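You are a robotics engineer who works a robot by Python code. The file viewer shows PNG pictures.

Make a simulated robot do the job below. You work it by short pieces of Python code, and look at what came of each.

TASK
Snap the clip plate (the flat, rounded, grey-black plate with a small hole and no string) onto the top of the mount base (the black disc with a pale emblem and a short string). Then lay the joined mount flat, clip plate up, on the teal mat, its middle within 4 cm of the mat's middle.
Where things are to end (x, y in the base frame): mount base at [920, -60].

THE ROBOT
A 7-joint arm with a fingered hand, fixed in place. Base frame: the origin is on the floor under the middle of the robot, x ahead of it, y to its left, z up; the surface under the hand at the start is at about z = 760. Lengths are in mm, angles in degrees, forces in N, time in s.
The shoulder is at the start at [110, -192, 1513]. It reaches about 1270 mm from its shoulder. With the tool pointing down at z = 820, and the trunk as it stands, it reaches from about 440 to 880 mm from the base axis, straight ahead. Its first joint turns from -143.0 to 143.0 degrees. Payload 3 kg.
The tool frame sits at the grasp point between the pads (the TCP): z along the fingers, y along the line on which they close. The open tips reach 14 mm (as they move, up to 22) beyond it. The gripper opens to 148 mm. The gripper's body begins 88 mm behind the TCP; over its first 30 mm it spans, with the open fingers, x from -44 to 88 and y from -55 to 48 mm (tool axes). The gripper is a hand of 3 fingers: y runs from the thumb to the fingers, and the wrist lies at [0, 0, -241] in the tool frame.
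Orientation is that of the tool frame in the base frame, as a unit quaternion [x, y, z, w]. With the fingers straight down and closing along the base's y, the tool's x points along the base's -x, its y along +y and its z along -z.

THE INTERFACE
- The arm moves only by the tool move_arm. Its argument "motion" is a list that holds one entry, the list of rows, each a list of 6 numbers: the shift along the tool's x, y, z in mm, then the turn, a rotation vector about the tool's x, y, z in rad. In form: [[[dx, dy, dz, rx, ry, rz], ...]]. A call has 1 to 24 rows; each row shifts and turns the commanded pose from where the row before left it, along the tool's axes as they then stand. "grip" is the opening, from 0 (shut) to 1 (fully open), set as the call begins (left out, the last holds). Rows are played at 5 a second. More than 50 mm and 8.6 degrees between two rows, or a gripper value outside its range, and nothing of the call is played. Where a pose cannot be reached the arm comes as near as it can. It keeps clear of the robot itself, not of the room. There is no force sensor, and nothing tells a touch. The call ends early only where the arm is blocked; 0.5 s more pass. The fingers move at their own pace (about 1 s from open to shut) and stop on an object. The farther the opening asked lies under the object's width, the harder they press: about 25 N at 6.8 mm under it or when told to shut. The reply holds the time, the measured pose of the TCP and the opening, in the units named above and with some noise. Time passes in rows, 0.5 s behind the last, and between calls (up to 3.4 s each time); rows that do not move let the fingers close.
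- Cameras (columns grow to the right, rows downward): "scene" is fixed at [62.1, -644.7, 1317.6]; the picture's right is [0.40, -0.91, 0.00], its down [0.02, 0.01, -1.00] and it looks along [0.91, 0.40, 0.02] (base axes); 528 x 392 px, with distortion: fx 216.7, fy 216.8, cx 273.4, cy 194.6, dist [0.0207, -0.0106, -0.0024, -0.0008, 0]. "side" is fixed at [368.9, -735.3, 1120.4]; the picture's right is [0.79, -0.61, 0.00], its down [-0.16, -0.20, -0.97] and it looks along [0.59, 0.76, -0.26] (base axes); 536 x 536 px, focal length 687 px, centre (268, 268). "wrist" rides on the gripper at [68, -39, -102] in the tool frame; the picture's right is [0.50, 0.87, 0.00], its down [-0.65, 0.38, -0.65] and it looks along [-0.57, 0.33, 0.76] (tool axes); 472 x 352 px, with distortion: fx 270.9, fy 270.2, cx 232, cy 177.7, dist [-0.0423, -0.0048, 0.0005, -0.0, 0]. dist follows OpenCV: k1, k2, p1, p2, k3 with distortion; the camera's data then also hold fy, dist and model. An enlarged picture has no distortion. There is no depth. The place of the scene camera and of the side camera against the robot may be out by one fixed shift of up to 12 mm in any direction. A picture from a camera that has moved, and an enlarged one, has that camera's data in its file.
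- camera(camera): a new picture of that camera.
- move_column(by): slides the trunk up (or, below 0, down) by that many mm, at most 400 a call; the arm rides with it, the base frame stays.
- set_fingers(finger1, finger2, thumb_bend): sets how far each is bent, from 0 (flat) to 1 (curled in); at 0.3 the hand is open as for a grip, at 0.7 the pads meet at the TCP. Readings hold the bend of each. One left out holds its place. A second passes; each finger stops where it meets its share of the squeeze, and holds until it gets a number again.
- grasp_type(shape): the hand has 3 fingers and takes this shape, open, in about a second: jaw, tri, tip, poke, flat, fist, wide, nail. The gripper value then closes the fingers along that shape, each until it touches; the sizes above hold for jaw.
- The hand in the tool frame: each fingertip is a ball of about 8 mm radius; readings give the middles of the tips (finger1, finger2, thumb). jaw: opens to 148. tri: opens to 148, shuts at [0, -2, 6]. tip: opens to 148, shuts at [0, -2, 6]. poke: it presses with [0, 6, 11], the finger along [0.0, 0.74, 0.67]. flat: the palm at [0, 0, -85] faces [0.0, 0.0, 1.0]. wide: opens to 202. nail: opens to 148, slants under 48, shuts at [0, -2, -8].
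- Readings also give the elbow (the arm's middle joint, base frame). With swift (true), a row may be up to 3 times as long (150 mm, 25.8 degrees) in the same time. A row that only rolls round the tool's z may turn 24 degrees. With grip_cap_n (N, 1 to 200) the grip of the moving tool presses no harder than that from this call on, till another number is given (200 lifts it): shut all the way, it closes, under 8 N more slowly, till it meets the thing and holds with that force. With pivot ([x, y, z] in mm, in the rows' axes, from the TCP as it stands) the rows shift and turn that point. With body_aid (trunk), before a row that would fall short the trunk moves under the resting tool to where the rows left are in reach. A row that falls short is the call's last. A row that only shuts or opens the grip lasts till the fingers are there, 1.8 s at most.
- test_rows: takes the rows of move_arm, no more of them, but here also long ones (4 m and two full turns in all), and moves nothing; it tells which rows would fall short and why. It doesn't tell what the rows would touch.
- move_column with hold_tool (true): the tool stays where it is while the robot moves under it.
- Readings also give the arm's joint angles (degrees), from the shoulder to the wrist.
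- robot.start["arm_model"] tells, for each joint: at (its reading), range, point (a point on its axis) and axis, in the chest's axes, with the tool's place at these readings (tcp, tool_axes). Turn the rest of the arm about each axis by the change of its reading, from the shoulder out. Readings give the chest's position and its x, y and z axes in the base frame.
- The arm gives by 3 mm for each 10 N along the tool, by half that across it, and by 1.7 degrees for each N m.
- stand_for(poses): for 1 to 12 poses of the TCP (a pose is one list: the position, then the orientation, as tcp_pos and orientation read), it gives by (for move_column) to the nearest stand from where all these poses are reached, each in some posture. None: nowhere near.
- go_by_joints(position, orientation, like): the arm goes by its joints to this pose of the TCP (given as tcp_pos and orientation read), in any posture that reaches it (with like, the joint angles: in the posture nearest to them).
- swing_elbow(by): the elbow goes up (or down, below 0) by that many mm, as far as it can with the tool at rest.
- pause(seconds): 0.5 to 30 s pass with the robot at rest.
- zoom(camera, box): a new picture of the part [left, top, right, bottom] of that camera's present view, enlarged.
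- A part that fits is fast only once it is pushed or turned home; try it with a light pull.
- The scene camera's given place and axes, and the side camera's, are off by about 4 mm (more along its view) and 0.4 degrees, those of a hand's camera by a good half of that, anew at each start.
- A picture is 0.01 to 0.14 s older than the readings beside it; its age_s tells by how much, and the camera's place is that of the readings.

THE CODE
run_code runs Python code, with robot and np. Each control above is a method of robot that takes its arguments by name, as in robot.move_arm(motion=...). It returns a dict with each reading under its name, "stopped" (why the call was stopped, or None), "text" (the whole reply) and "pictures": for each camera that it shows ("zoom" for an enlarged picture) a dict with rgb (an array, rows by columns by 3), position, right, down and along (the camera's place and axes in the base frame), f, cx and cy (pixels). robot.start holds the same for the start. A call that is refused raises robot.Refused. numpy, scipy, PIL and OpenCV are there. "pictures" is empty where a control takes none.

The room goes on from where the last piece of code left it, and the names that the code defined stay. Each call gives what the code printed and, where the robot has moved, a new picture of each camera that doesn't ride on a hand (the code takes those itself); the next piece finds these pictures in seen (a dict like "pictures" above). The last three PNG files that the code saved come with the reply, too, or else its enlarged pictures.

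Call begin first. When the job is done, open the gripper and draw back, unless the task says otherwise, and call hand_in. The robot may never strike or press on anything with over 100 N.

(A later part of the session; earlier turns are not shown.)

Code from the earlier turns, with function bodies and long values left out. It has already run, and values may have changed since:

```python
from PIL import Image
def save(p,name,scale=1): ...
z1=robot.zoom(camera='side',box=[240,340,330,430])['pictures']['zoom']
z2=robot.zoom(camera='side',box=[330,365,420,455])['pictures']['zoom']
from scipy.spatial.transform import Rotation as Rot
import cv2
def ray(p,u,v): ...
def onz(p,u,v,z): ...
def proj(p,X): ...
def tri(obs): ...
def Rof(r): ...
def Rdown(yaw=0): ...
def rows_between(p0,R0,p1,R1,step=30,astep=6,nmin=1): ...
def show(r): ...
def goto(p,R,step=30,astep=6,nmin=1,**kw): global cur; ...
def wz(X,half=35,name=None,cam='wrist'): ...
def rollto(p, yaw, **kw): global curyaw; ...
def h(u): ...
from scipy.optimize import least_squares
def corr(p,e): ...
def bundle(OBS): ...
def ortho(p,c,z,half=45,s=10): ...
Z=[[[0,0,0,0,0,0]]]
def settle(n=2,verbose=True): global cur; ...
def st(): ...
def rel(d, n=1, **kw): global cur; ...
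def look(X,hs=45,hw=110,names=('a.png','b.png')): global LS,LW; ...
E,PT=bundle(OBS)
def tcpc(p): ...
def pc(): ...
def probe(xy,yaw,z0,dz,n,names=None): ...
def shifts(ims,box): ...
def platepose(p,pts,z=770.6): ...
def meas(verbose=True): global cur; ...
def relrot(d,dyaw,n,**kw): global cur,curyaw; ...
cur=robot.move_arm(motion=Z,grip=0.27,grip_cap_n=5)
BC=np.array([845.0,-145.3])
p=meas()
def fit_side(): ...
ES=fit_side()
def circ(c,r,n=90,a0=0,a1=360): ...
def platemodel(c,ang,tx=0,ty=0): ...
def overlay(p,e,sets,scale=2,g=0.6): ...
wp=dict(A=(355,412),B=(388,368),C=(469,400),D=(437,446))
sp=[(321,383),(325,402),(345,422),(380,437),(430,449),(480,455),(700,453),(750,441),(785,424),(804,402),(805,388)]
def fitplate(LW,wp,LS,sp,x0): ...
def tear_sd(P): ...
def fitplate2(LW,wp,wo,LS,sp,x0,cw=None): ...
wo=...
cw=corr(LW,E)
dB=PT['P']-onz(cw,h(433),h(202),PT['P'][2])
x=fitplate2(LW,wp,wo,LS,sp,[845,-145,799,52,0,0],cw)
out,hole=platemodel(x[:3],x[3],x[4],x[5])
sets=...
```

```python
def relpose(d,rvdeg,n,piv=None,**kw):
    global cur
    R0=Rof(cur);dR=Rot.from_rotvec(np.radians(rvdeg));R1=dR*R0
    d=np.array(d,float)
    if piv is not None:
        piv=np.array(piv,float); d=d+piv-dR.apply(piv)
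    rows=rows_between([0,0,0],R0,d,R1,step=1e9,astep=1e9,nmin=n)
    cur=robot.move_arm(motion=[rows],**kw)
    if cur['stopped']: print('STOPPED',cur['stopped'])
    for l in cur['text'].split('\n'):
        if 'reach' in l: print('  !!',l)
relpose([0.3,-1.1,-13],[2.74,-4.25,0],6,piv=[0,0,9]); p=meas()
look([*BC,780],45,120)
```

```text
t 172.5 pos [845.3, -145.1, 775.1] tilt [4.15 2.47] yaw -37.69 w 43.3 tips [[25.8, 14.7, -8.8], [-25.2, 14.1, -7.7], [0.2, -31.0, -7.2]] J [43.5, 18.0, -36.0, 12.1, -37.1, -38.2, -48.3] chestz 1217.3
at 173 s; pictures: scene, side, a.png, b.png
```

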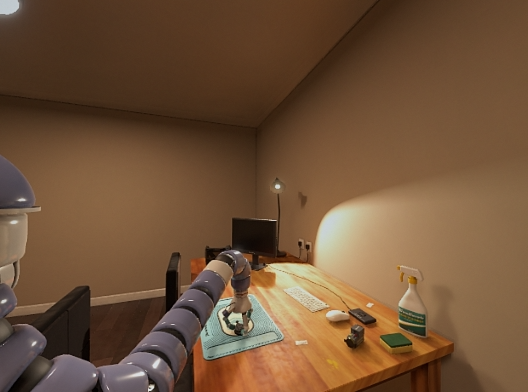

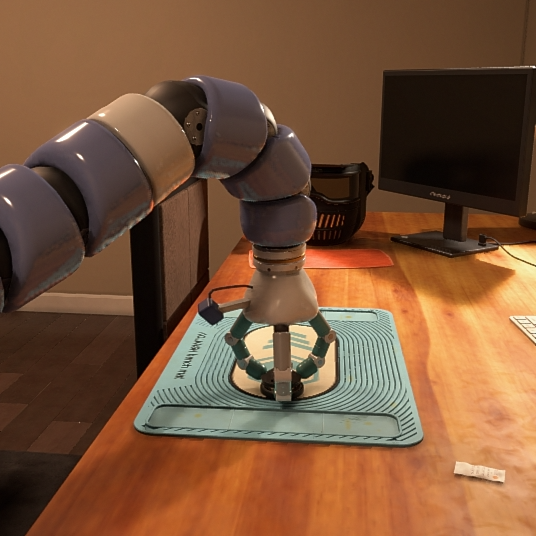

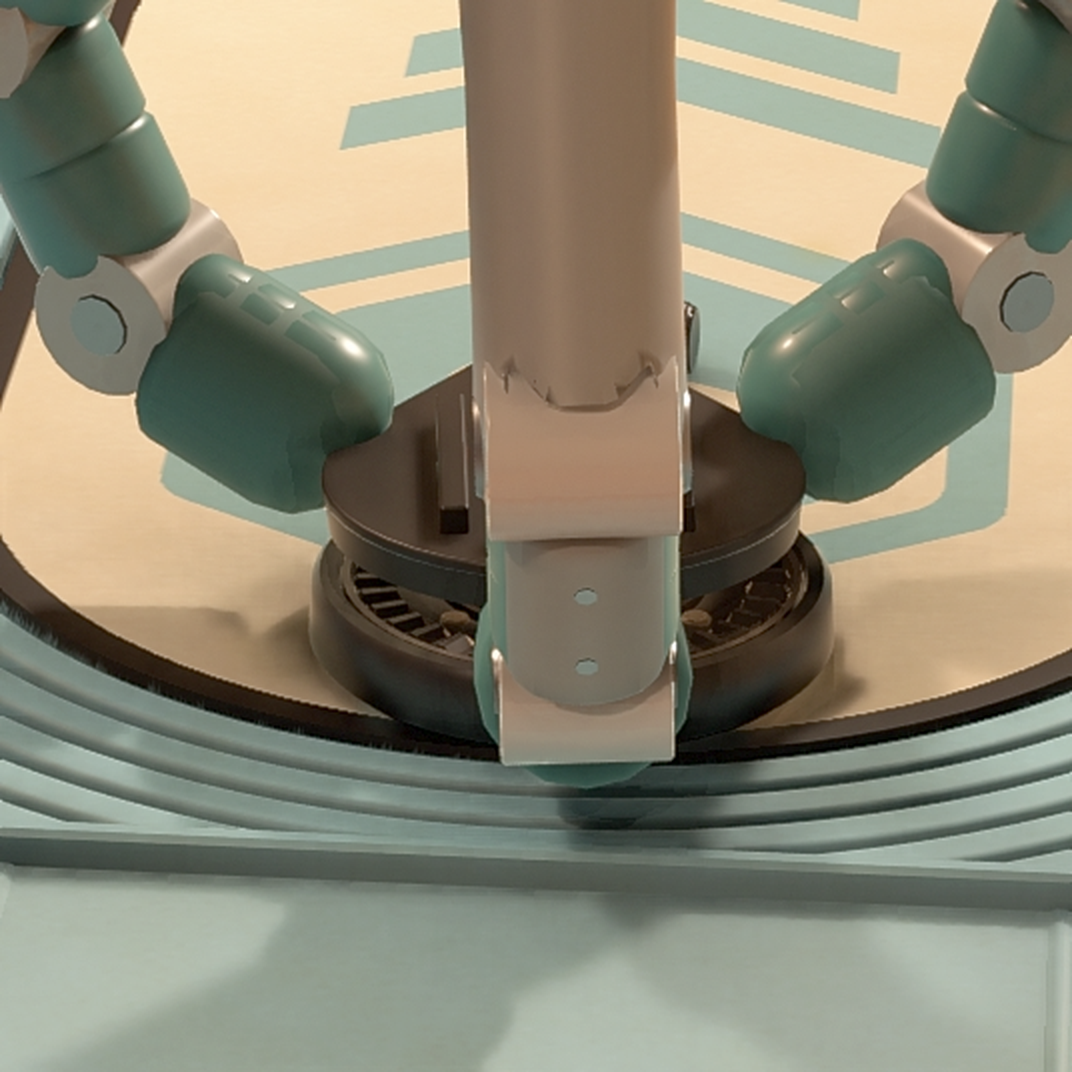

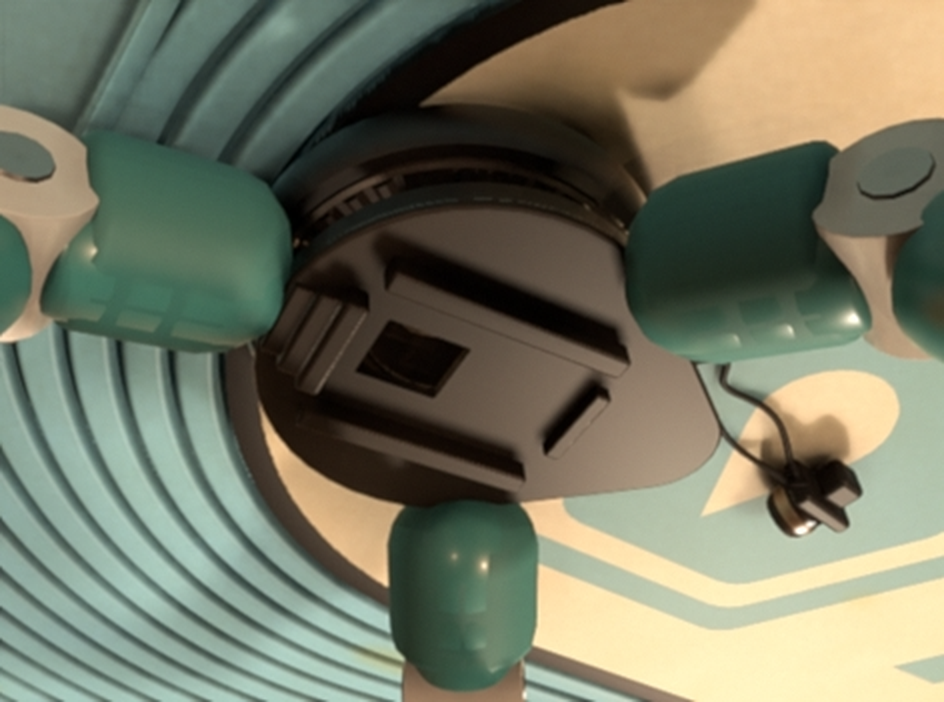

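```python
print(cur['elbow'])
def brighten(p,name,g=0.45,scale=3):
    im=(255*(np.asarray(p['rgb'])/255.)**g).astype(np.uint8); Image.fromarray(cv2.resize(im,None,fx=scale,fy=scale,interpolation=cv2.INTER_CUBIC)).save(name)
wp=dict(B=(390,321),A=(357,365),D=(436,397),C=(471,350))
wo=[(h(u),h(v)) for u,v in [(300,271),(360,232),(430,210),(490,206),(550,217),(610,243),(256,365),(265,405),(300,452),(350,485),(400,500),(560,497),(660,487),(700,470),(720,435),(712,400),(695,365)]]
sp=[(323,478),(330,503),(360,533),(420,556),(470,565),(700,558),(750,540),(790,512),(803,490)]
cw=corr(LW,E)
x=fitplate2(LW,wp,wo,LS,sp,[845,-145,785,52,0,0],cw)
print('normal',Rot.from_rotvec(np.radians([x[4],x[5],0])).apply([0,0,1]).round(3))
out,hole=platemodel(x[:3],x[3],x[4],x[5])
sets=[(out,(255,0,0)),(hole,(255,255,0)),(circ([*BC,775],23.3),(0,255,0)),(np.array([PT[k] for k in 'PQRS']),(0,255,255))]
Image.fromarray(overlay(LS,ES,sets)).save('a.png');Image.fromarray(overlay(cw,np.zeros(6),sets,3,0.45)).save('b.png')
```

```text
[563.4, -174.1, 1017.5]
[ 8.4389e+02 -1.4496e+02  7.8510e+02  5.1550e+01 -2.9000e-01  1.9100e+00] [-0.2  0.3 -0.1 -0.5 -0.3 -0.3  0.  -0.2 -0.  -0.   0.1  0.1 -0.2 -0.3
 -0.2 -0.3 -0.4 -0.1 -0.1  0.1  0.1 -0.2 -0.3  0.3  0.  -0.3 -0.1  0.4
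  0.2 -0.1 -0.3 -0.3 -0.1  0.1]
normal [0.033 0.005 0.999]
at 173 s; pictures: a.png, b.png
```

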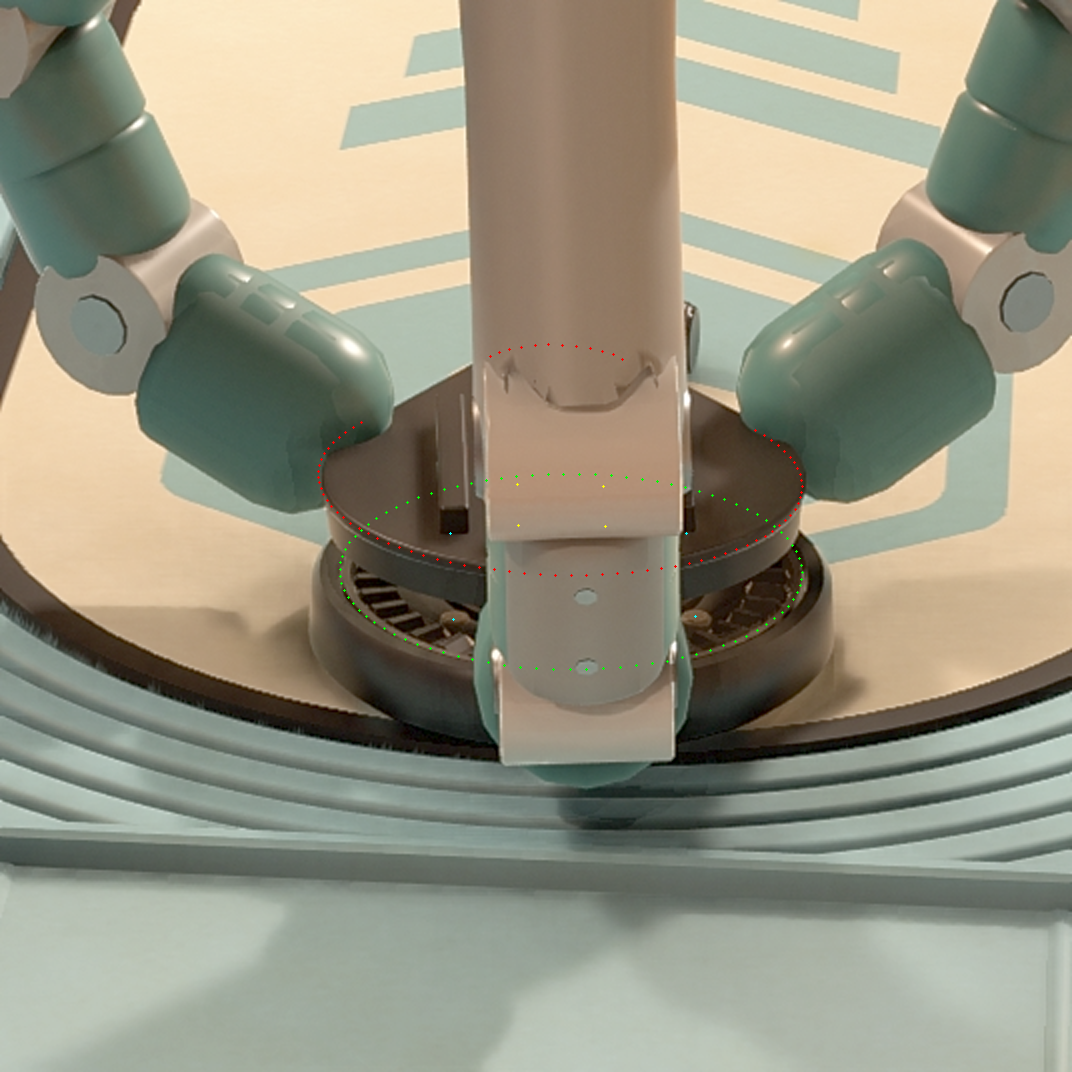

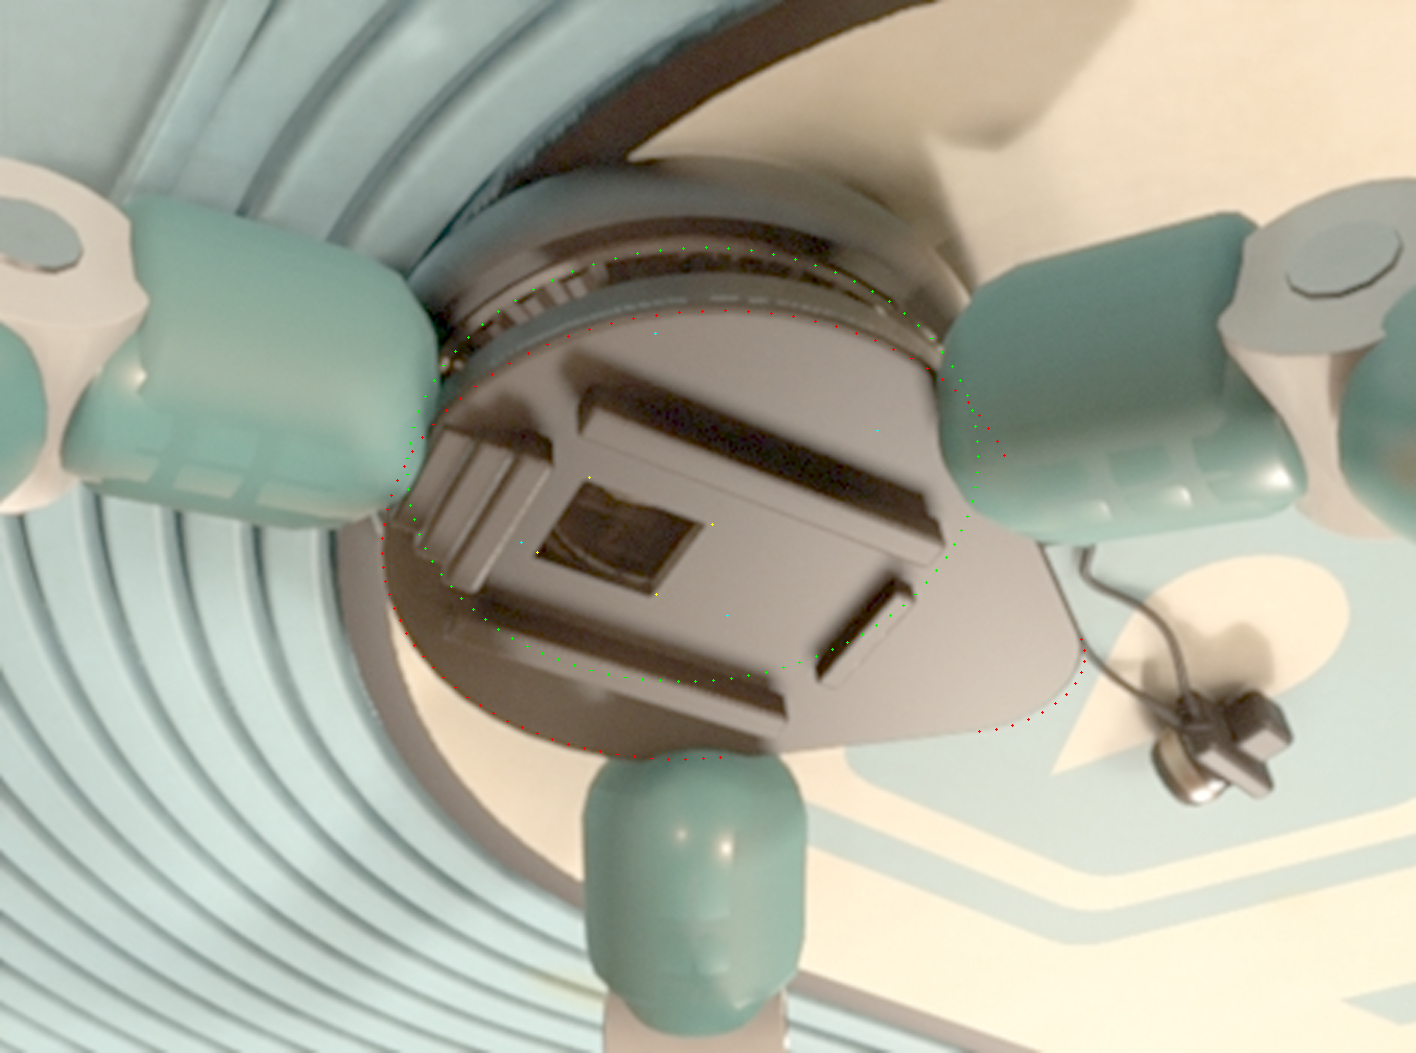

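```python
rel([0.7,-0.45,-4.5],3); p=meas()
look([*BC,780],45,120); brighten(LW,'b.png',0.5,2)
```

```text
t 174.0 pos [846.1, -144.3, 774.7] tilt [4.47 2.42] yaw -37.63 w 42.8 tips [[25.8, 14.7, -8.8], [-23.2, 13.3, -9.4], [0.4, -30.3, -9.3]] J [36.9, 17.5, -33.0, 14.2, -38.3, -39.2, -51.9] chestz 1214.8
at 174 s; pictures: scene, side, a.png, b.png
```

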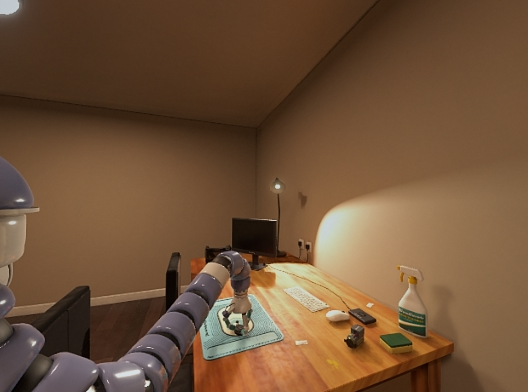

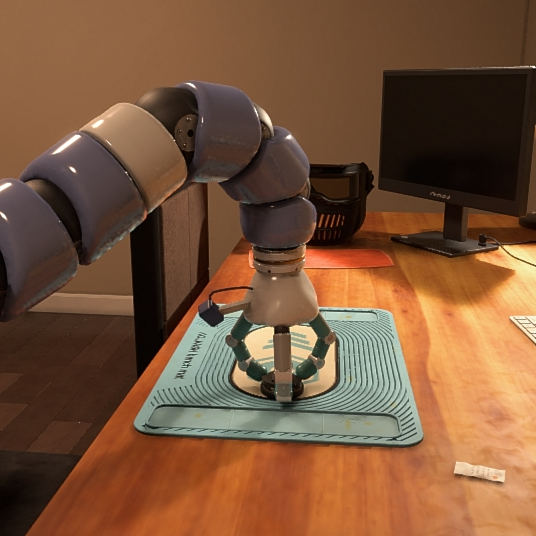

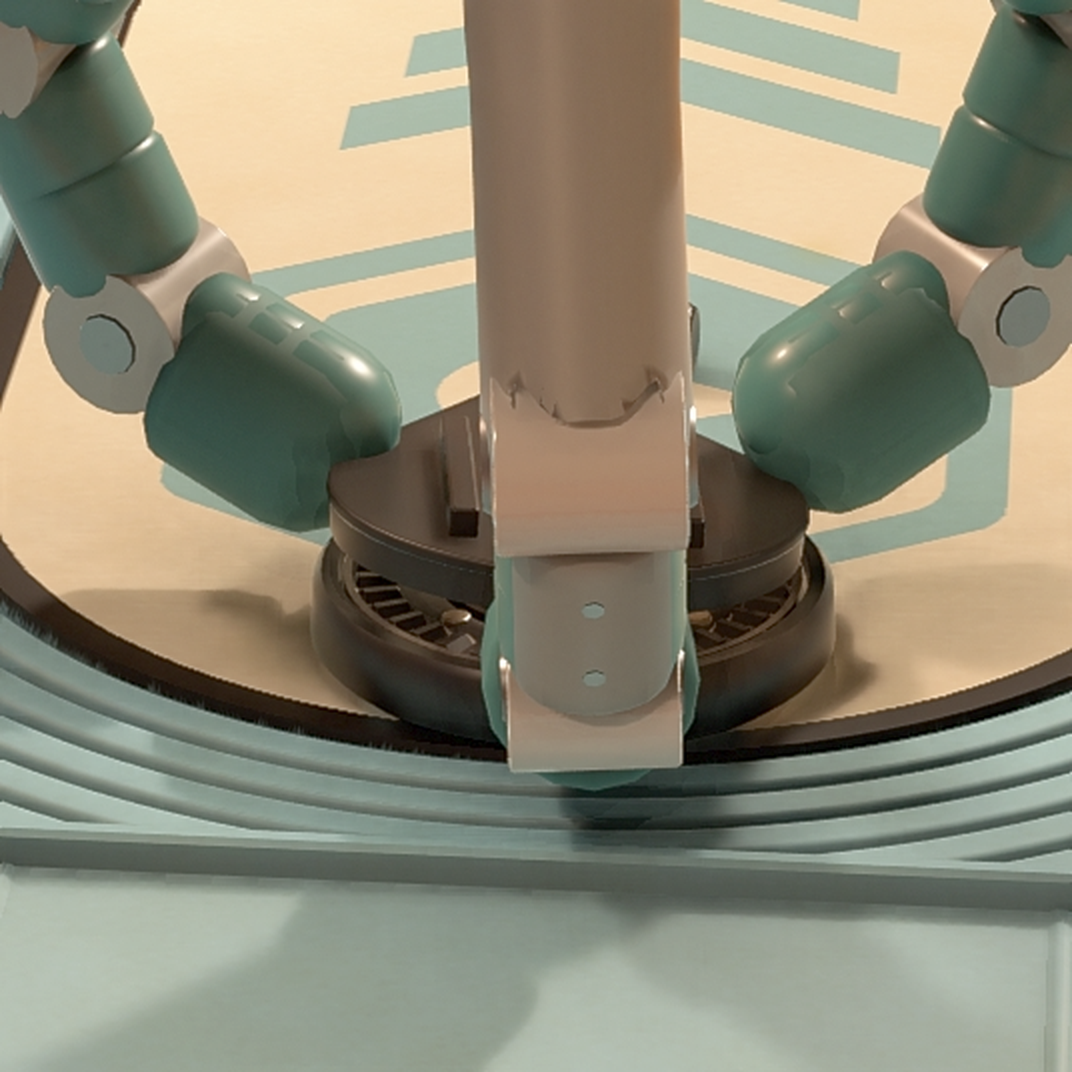

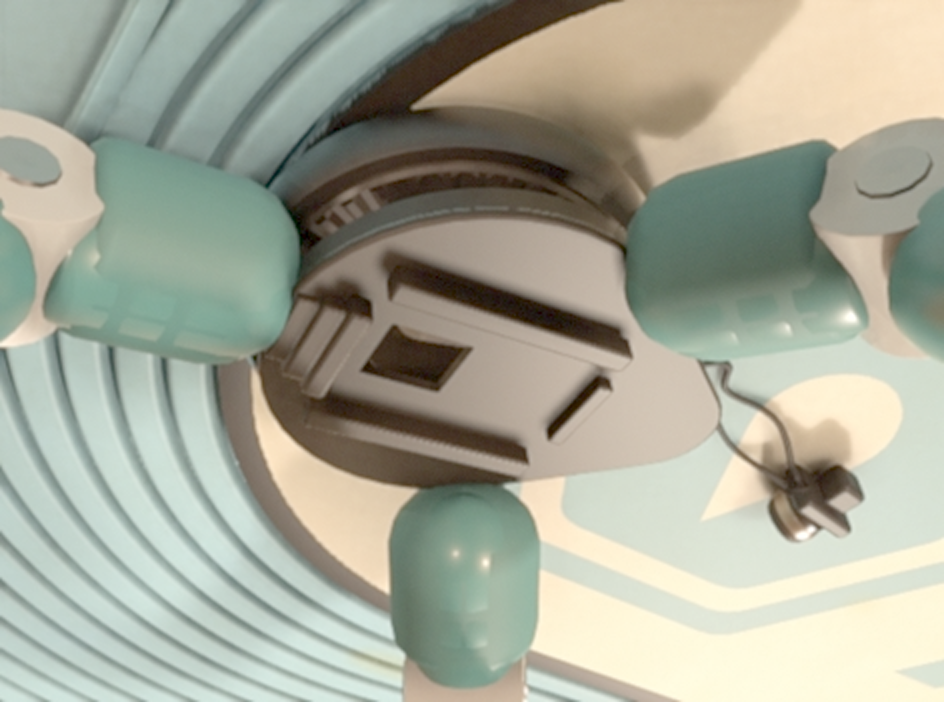

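```python
rel([0,0,2],1)
cur=robot.move_arm(motion=Z,grip=0.37); p=meas()
look([*BC,780],45,120); brighten(LW,'b.png',0.5,2)
```

```text
t 177.1 pos [846.6, -145.5, 772.3] tilt [4.14 2.51] yaw -37.54 w 51.8 tips [[29.7, 16.5, -4.3], [-30.1, 17.9, -4.5], [-0.1, -33.1, -10.8]] J [36.9, 17.5, -33.0, 14.2, -38.2, -39.2, -51.8] chestz 1214.4
at 177 s; pictures: scene, side, a.png, b.png
```

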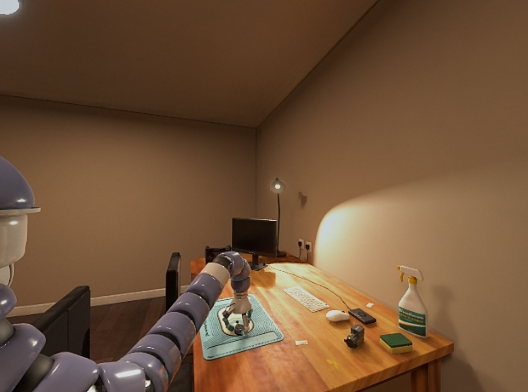

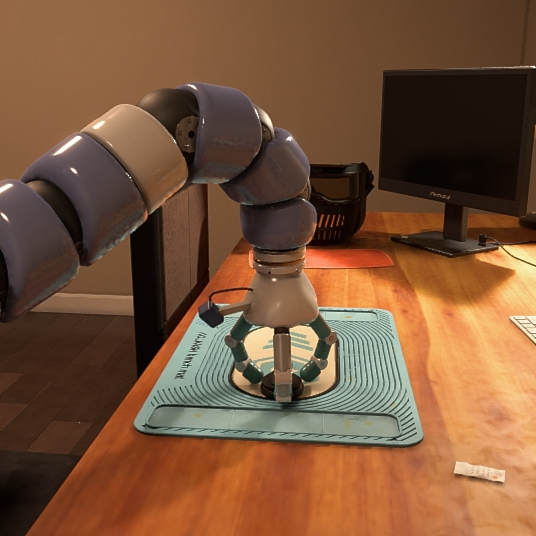

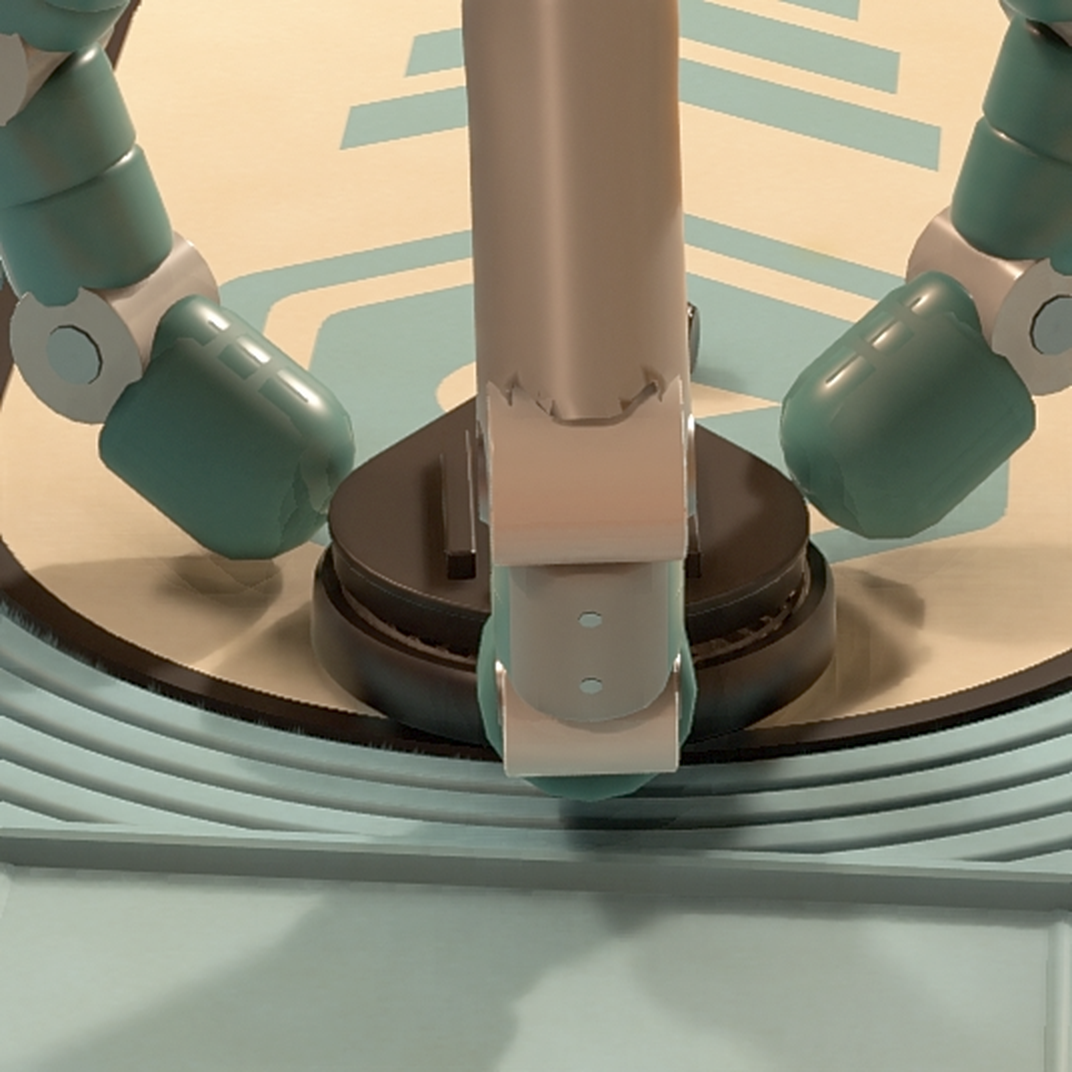

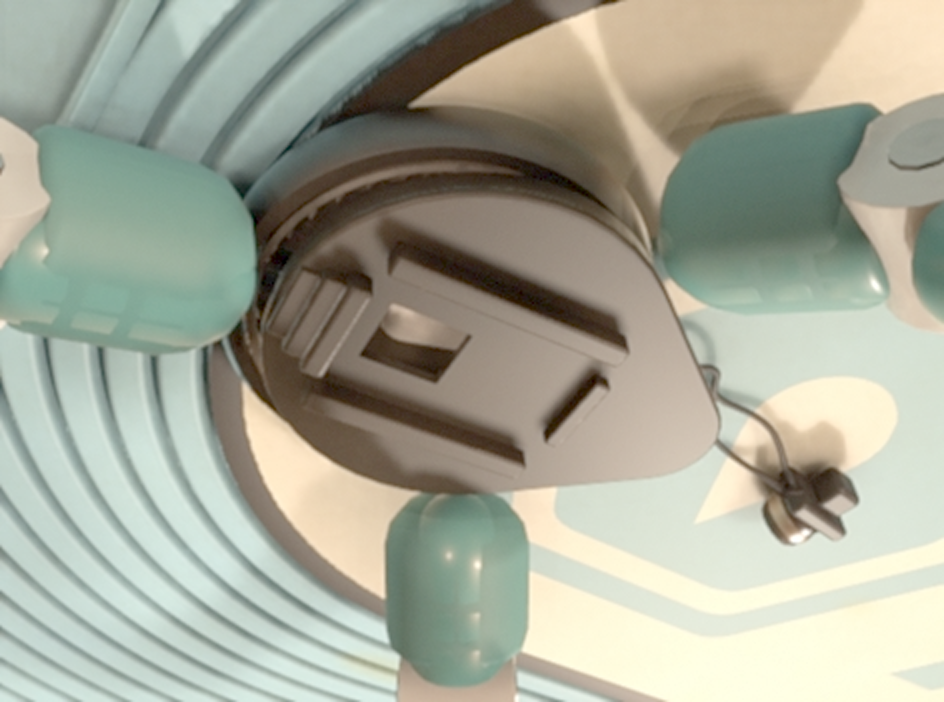

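```python
rel([-0.5,-0.5,6],3); rel([0,0,24],3); cur=robot.move_arm(motion=Z,grip=0.8,grip_cap_n=10); p=meas()
goto([845,-145,815],Rdown(-38),step=10,astep=1.5); curyaw=-38; p=meas(); print(cur['elbow'])
cur=robot.swing_elbow(by=120); p=meas(); print(cur['elbow'])
look([*BC,778],45,85); brighten(LW,'b.png',0.5,2); LW1=LW
```

```text
t 181.7 pos [844.6, -144.9, 801.3] tilt [4.25 2.58] yaw -37.65 w 118.0 tips [[57.8, 35.2, 6.0], [-57.6, 34.0, 6.3], [0.4, -67.1, 5.9]] J [40.8, 18.2, -35.2, 13.4, -37.6, -39.4, -49.8] chestz 1222.4
t 182.9 pos [846.1, -146.3, 815.6] rv_err [  0.4  -0.1 -38.2] w 118.0 J [42.5, 22.0, -34.0, 10.2, -25.5, -39.5, -41.3] stopped None chest [2.4, -2.3, 1224.7]
t 183.4 pos [846.3, -146.7, 816.7] tilt [0.23 0.25] yaw -38.11 w 118.0 tips [[57.8, 35.2, 6.0], [-57.6, 34.0, 6.3], [0.4, -67.1, 5.9]] J [42.5, 22.0, -33.9, 10.2, -25.4, -39.5, -41.4] chestz 1224.6
[590.3, -193.4, 1061.0]
t 187.4 pos [845.8, -146.1, 815.3] tilt [0.15 0.11] yaw -38.09 w 118.1 tips [[57.8, 35.2, 6.0], [-57.6, 34.0, 6.3], [0.4, -67.1, 5.9]] J [49.0, 31.6, -35.4, -1.3, 4.4, -28.7, -30.5] chestz 1274.3
[609.8, -239.0, 1180.2]
at 187 s; pictures: scene, side, a.png, b.png
```

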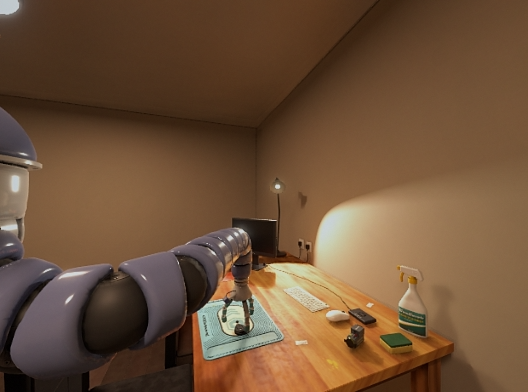

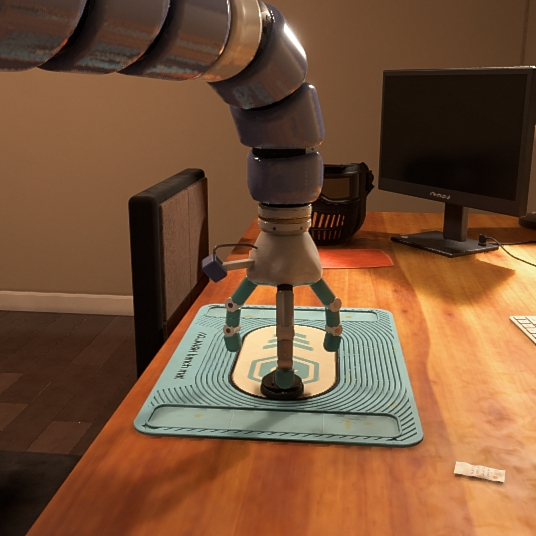

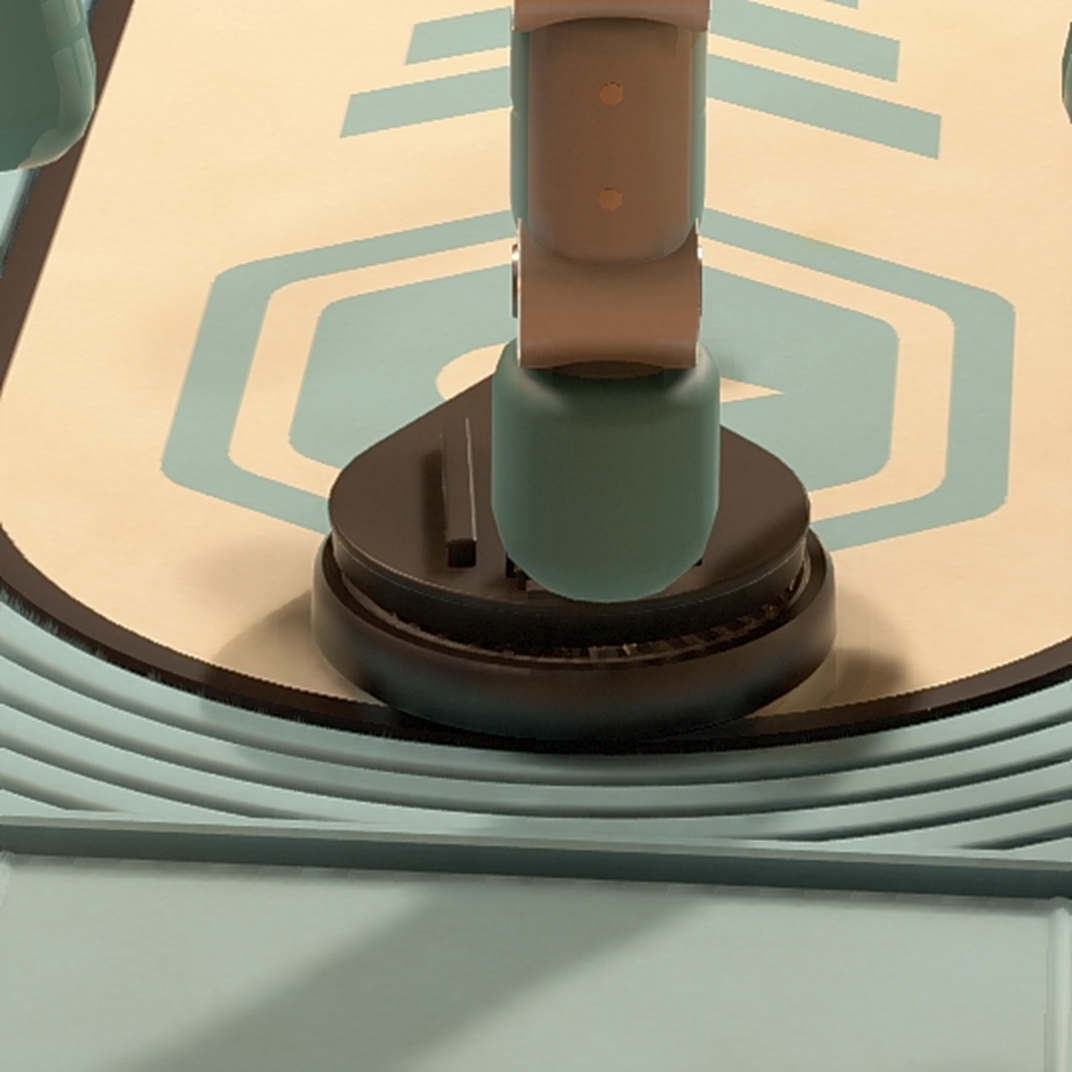

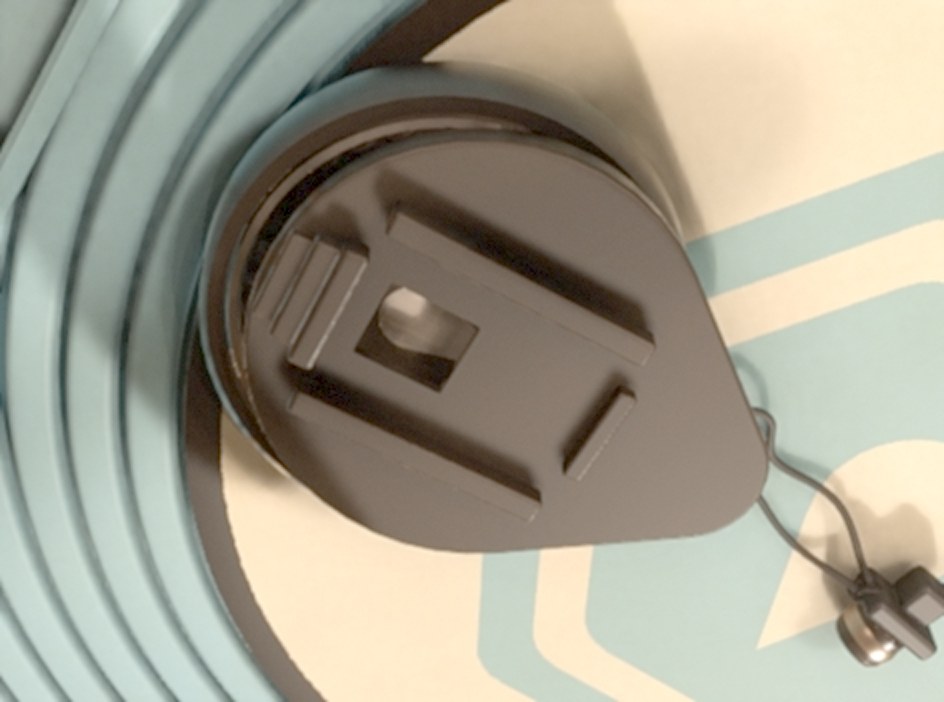

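```python
rollto([845,-145,818],52); meas(); LW2=wz([*BC,778],85); LS2=wz([*BC,778],45,None,'side')
rollto([845,-145,818],-98); meas(); LS3=wz([*BC,778],45,None,'side')
rollto([845,-145,818],-188); meas(); LW3=wz([*BC,778],85)
brighten(LW2,'a.png',0.5,2);brighten(LW3,'b.png',0.5,2);brighten(LS3,'c.png',0.5,2)
```

```text
t 190.3 pos [845.6, -145.4, 817.6] rv_err [ 0.1  0.1 52. ] w 118.1 J [48.8, 31.0, -35.2, -0.8, 2.9, -29.4, -120.4] stopped None chest [3.0, -1.7, 1274.3]
t 190.8 pos [846.0, -146.1, 817.7] tilt [-0.22  0.02] yaw 51.94 w 118.1 tips [[57.8, 35.2, 6.0], [-57.6, 34.0, 6.3], [0.4, -67.1, 5.9]] J [48.8, 31.0, -35.2, -0.8, 2.9, -29.4, -120.3] chestz 1274.3
t 193.3 pos [845.6, -144.9, 817.5] rv_err [  0.    0.1 -23. ] w 118.1 J [48.9, 31.4, -35.4, -1.1, 4.0, -29.0, -45.5] stopped None chest [3.0, -1.7, 1274.3]
t 195.9 pos [844.7, -145.4, 817.4] rv_err [ -0.1  -0.4 -98. ] w 118.1 J [48.8, 33.3, -35.9, -2.3, 9.1, -28.0, 29.8] stopped None chest [2.5, -2.1, 1265.4]
t 196.4 pos [844.7, -145.4, 818.0] tilt [ 0.26 -0.32] yaw -98.02 w 118.1 tips [[57.8, 35.2, 6.0], [-57.6, 34.0, 6.3], [0.4, -67.1, 5.9]] J [48.9, 33.4, -35.9, -2.3, 9.1, -28.0, 29.7] chestz 1265.4
t 199.3 pos [845.2, -146.0, 816.6] rv_err [  0.3  -0.3 172. ] w 118.1 J [49.1, 32.6, -35.6, -1.7, 7.4, -28.6, 119.5] stopped None chest [1.9, -2.5, 1264.6]
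t 199.8 pos [844.8, -146.0, 817.5] tilt [-0.17  0.11] yaw -187.95 w 118.1 tips [[57.8, 35.2, 6.0], [-57.6, 34.0, 6.3], [0.4, -67.1, 5.9]] J [49.1, 32.6, -35.6, -1.7, 7.4, -28.6, 119.5] chestz 1264.6
at 200 s; pictures: scene, side, a.png, b.png, c.png
```

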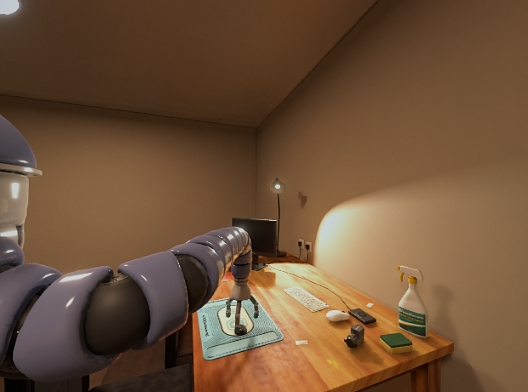

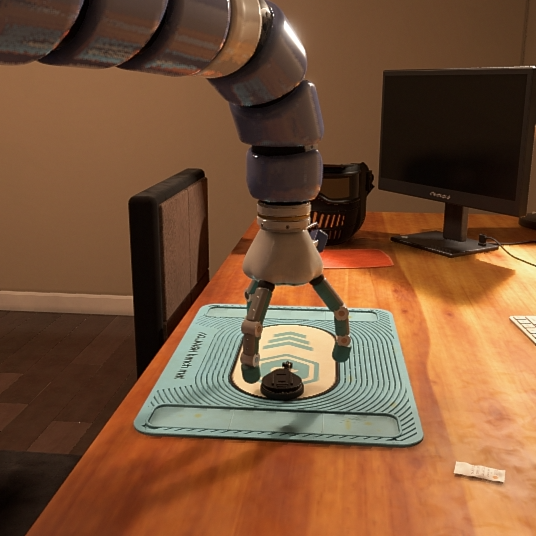

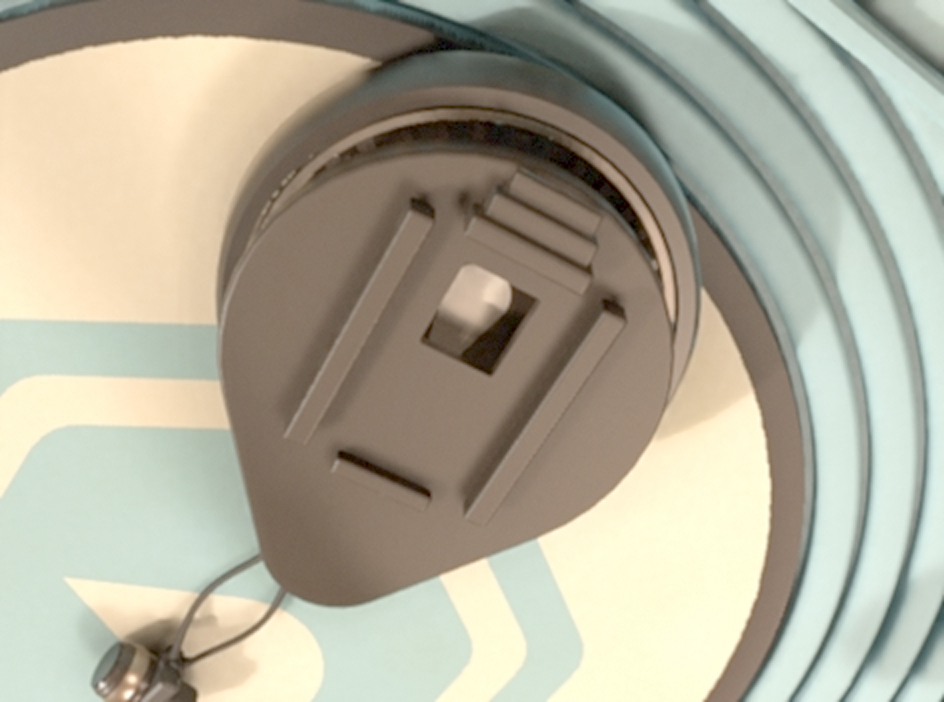

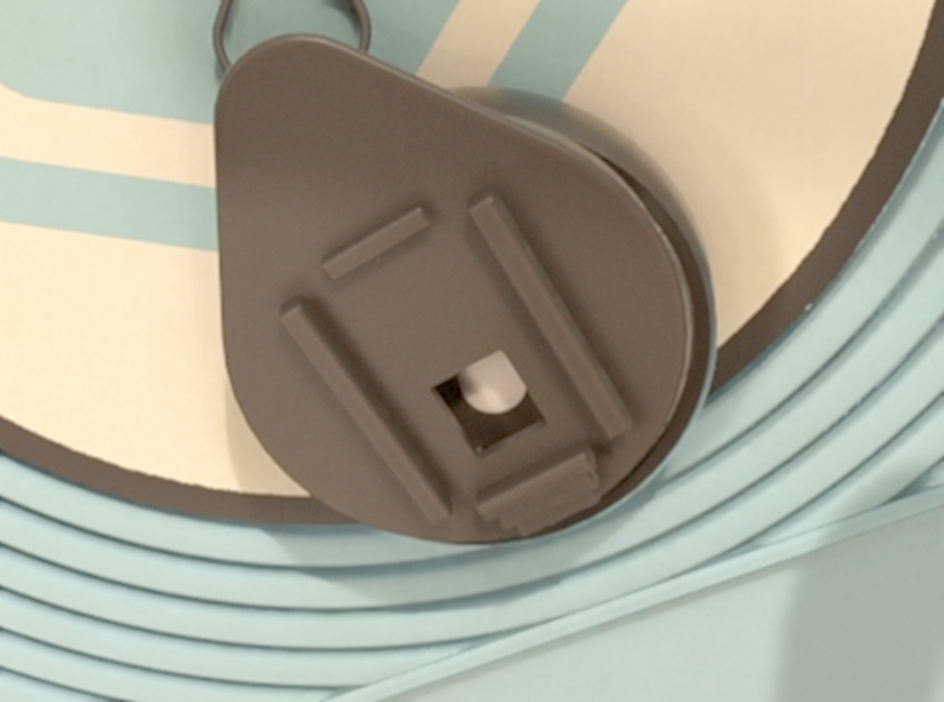

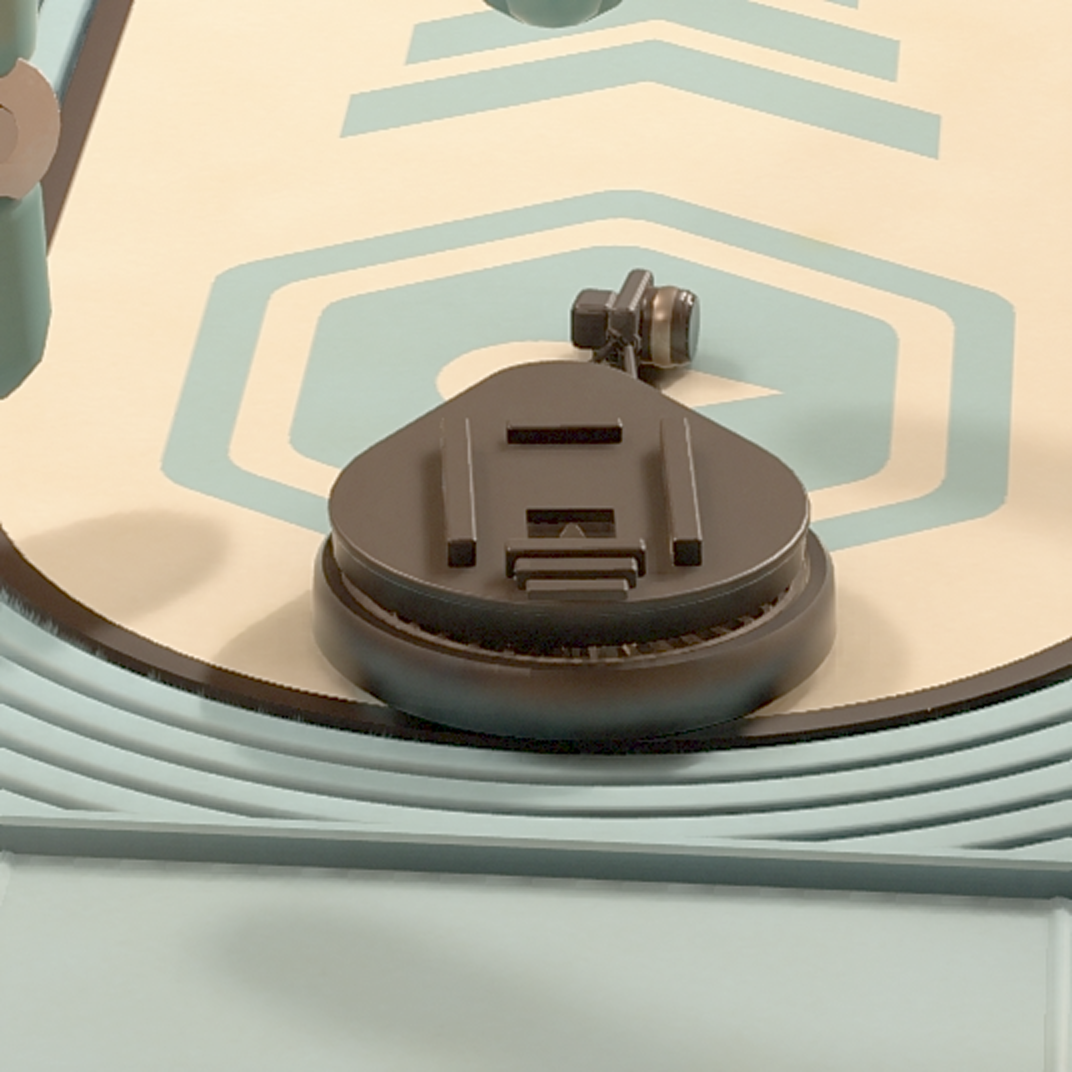

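```python
def locp(p,u,v,x):
    R=Rot.from_rotvec(np.radians([x[4],x[5],0]))*Rot.from_euler('z',x[3],degrees=True)
    o,d=ray(p,u,v);o=R.inv().apply(o-x[:3]);d=R.inv().apply(d);return o-d*o[2]/d[2]
HOLE=np.array([[-12.0,-4.2,0],[-12.0,4.2,0],[-1.9,4.2,0],[-1.9,-4.2,0]])
def jointfit(views,x0,b0):
    n=len(views)
    def f(y):
        x=y[:6];b=y[6:8];rr=y[8];r=[]
        for i,(p,e,holes,outl,ring) in enumerate(views):
            c=corr(p,e);sh=y[9+3*i:12+3*i];c['position']=c['position']+sh
            r.append(sh/0.8*0.25)
            for k,(u,v) in holes.items(): r.append((locp(c,h(u),h(v),x)-HOLE['ABCD'.index(k)])[:2])
            r.append([tear_sd(locp(c,h(u),h(v),x))+0.1 for u,v in outl])
            r.append([np.linalg.norm(onz(c,h(u),h(v),775)[:2]-b)-rr for u,v in ring])
        r.append([(rr-22.9)*2])
        return np.concatenate(r)
    s=least_squares(f,np.r_[x0,b0,22.9,np.zeros(3*n)])
    np.set_printoptions(suppress=True)
    print('plate',s.x[:6].round(2),'base',s.x[6:9].round(2),'off',(s.x[:2]-s.x[6:8]).round(2),'rms',np.sqrt(np.mean(s.fun**2)).round(2));return s.x
V=[(LW1,E,dict(B=(393,285),A=(355,348),D=(441,392),C=(480,327)),[(247,340),(270,245),(330,175),(400,143),(480,135),(560,150),(640,195),(700,280),(750,405),(768,465),(745,515),(700,535),(600,544),(470,552),(380,535),(300,485),(260,420)],[(235,280),(270,200),(330,150),(400,127),(480,122),(238,350)]),
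(LW2,E,dict(A=(464,262),B=(539,300),C=(492,376),D=(421,339)),[(220,350),(240,270),(300,190),(380,156),(460,150),(640,255),(672,360),(640,460),(560,526),(450,572),(340,606),(280,582),(250,515)],[(280,195),(350,138),(440,113),(520,122),(600,165),(660,240),(672,300)]),
(LW3,E,dict(C=(431,386),D=(502,350),A=(546,419),B=(476,457)),[(216,120),(240,62),(300,35),(360,50),(450,92),(600,165),(665,235),(692,330),(670,425),(400,534),(300,487),(240,405),(222,300)],[]),
(LS3,ES,{},[(328,508),(350,465),(420,418),(490,375),(560,361),(630,374),(720,425),(790,468),(810,510),(780,558),(700,592),(450,593),(370,563)],[(380,612),(440,643),(520,657),(640,658),(720,640),(780,608)])]
y=jointfit(V,[846,-144,781,52,0,0],BC)
```

```text
plate [ 846.03 -144.13  780.02   52.42    0.33   -0.05] base [ 844.58 -146.85   22.93] off [1.45 2.72] rms 0.22
at 200 s; pictures: none, as the robot has not moved
```

```python
U=np.array([np.cos(np.radians(52)),np.sin(np.radians(52))]); Wv=np.array([U[1],-U[0]])
def reargap(name='a.png'):
    rollto([*(BC-25*U),818],-68); meas(False)
    z=wz([*(BC-22*U),777],42); c=corr(z,E)
    # strip map in the (U,W) frame
    s=20;gu=np.arange(-34,-14,1/s);gw=np.arange(-14,14,1/s)
    uu,ww=np.meshgrid(gu,gw);X=BC+uu.reshape(-1,1)*U-ww.reshape(-1,1)*Wv
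    uv=proj(c,np.c_[X,np.full(len(X),777.)]).reshape(*uu.shape,2).astype(np.float32)
    im=cv2.remap(np.asarray(z['rgb']).astype(np.uint8),uv[...,0],uv[...,1],cv2.INTER_CUBIC)
    im=(255*(im/255.)**0.5).astype(np.uint8); im=cv2.resize(im,None,fx=2,fy=2,interpolation=cv2.INTER_CUBIC)
    for k in range(-34,-14):
        u=int((k+34)*s*2);cv2.line(im,(u,0),(u,12),(255,0,0),1);cv2.putText(im,str(k),(u-14,26),0,0.4,(255,0,0))
    Image.fromarray(im).save(name); return z
zr=reargap(); brighten(zr,'b.png',0.5,2)
```

```text
t 202.1 pos [837.3, -154.9, 817.5] rv_err [   0.4    0.1 -128. ] w 118.1 J [47.4, 37.5, -36.3, -6.0, 22.3, -24.6, 55.6] stopped None chest [3.1, -2.8, 1264.1]
t 203.7 pos [834.7, -162.2, 818.6] rv_err [ -0.1   0.5 -83. ] w 118.1 J [47.8, 37.8, -36.3, -6.1, 23.4, -24.8, 9.6] stopped None chest [2.9, -2.2, 1259.3]
  !! out of reach, approached as far as the arm can: row 7 (row 7: joint 2, 3 at its end (1 is at the shoulder); short by 4.0 mm and 8.0 degrees)
at 204 s; pictures: scene, side, a.png, b.png
```

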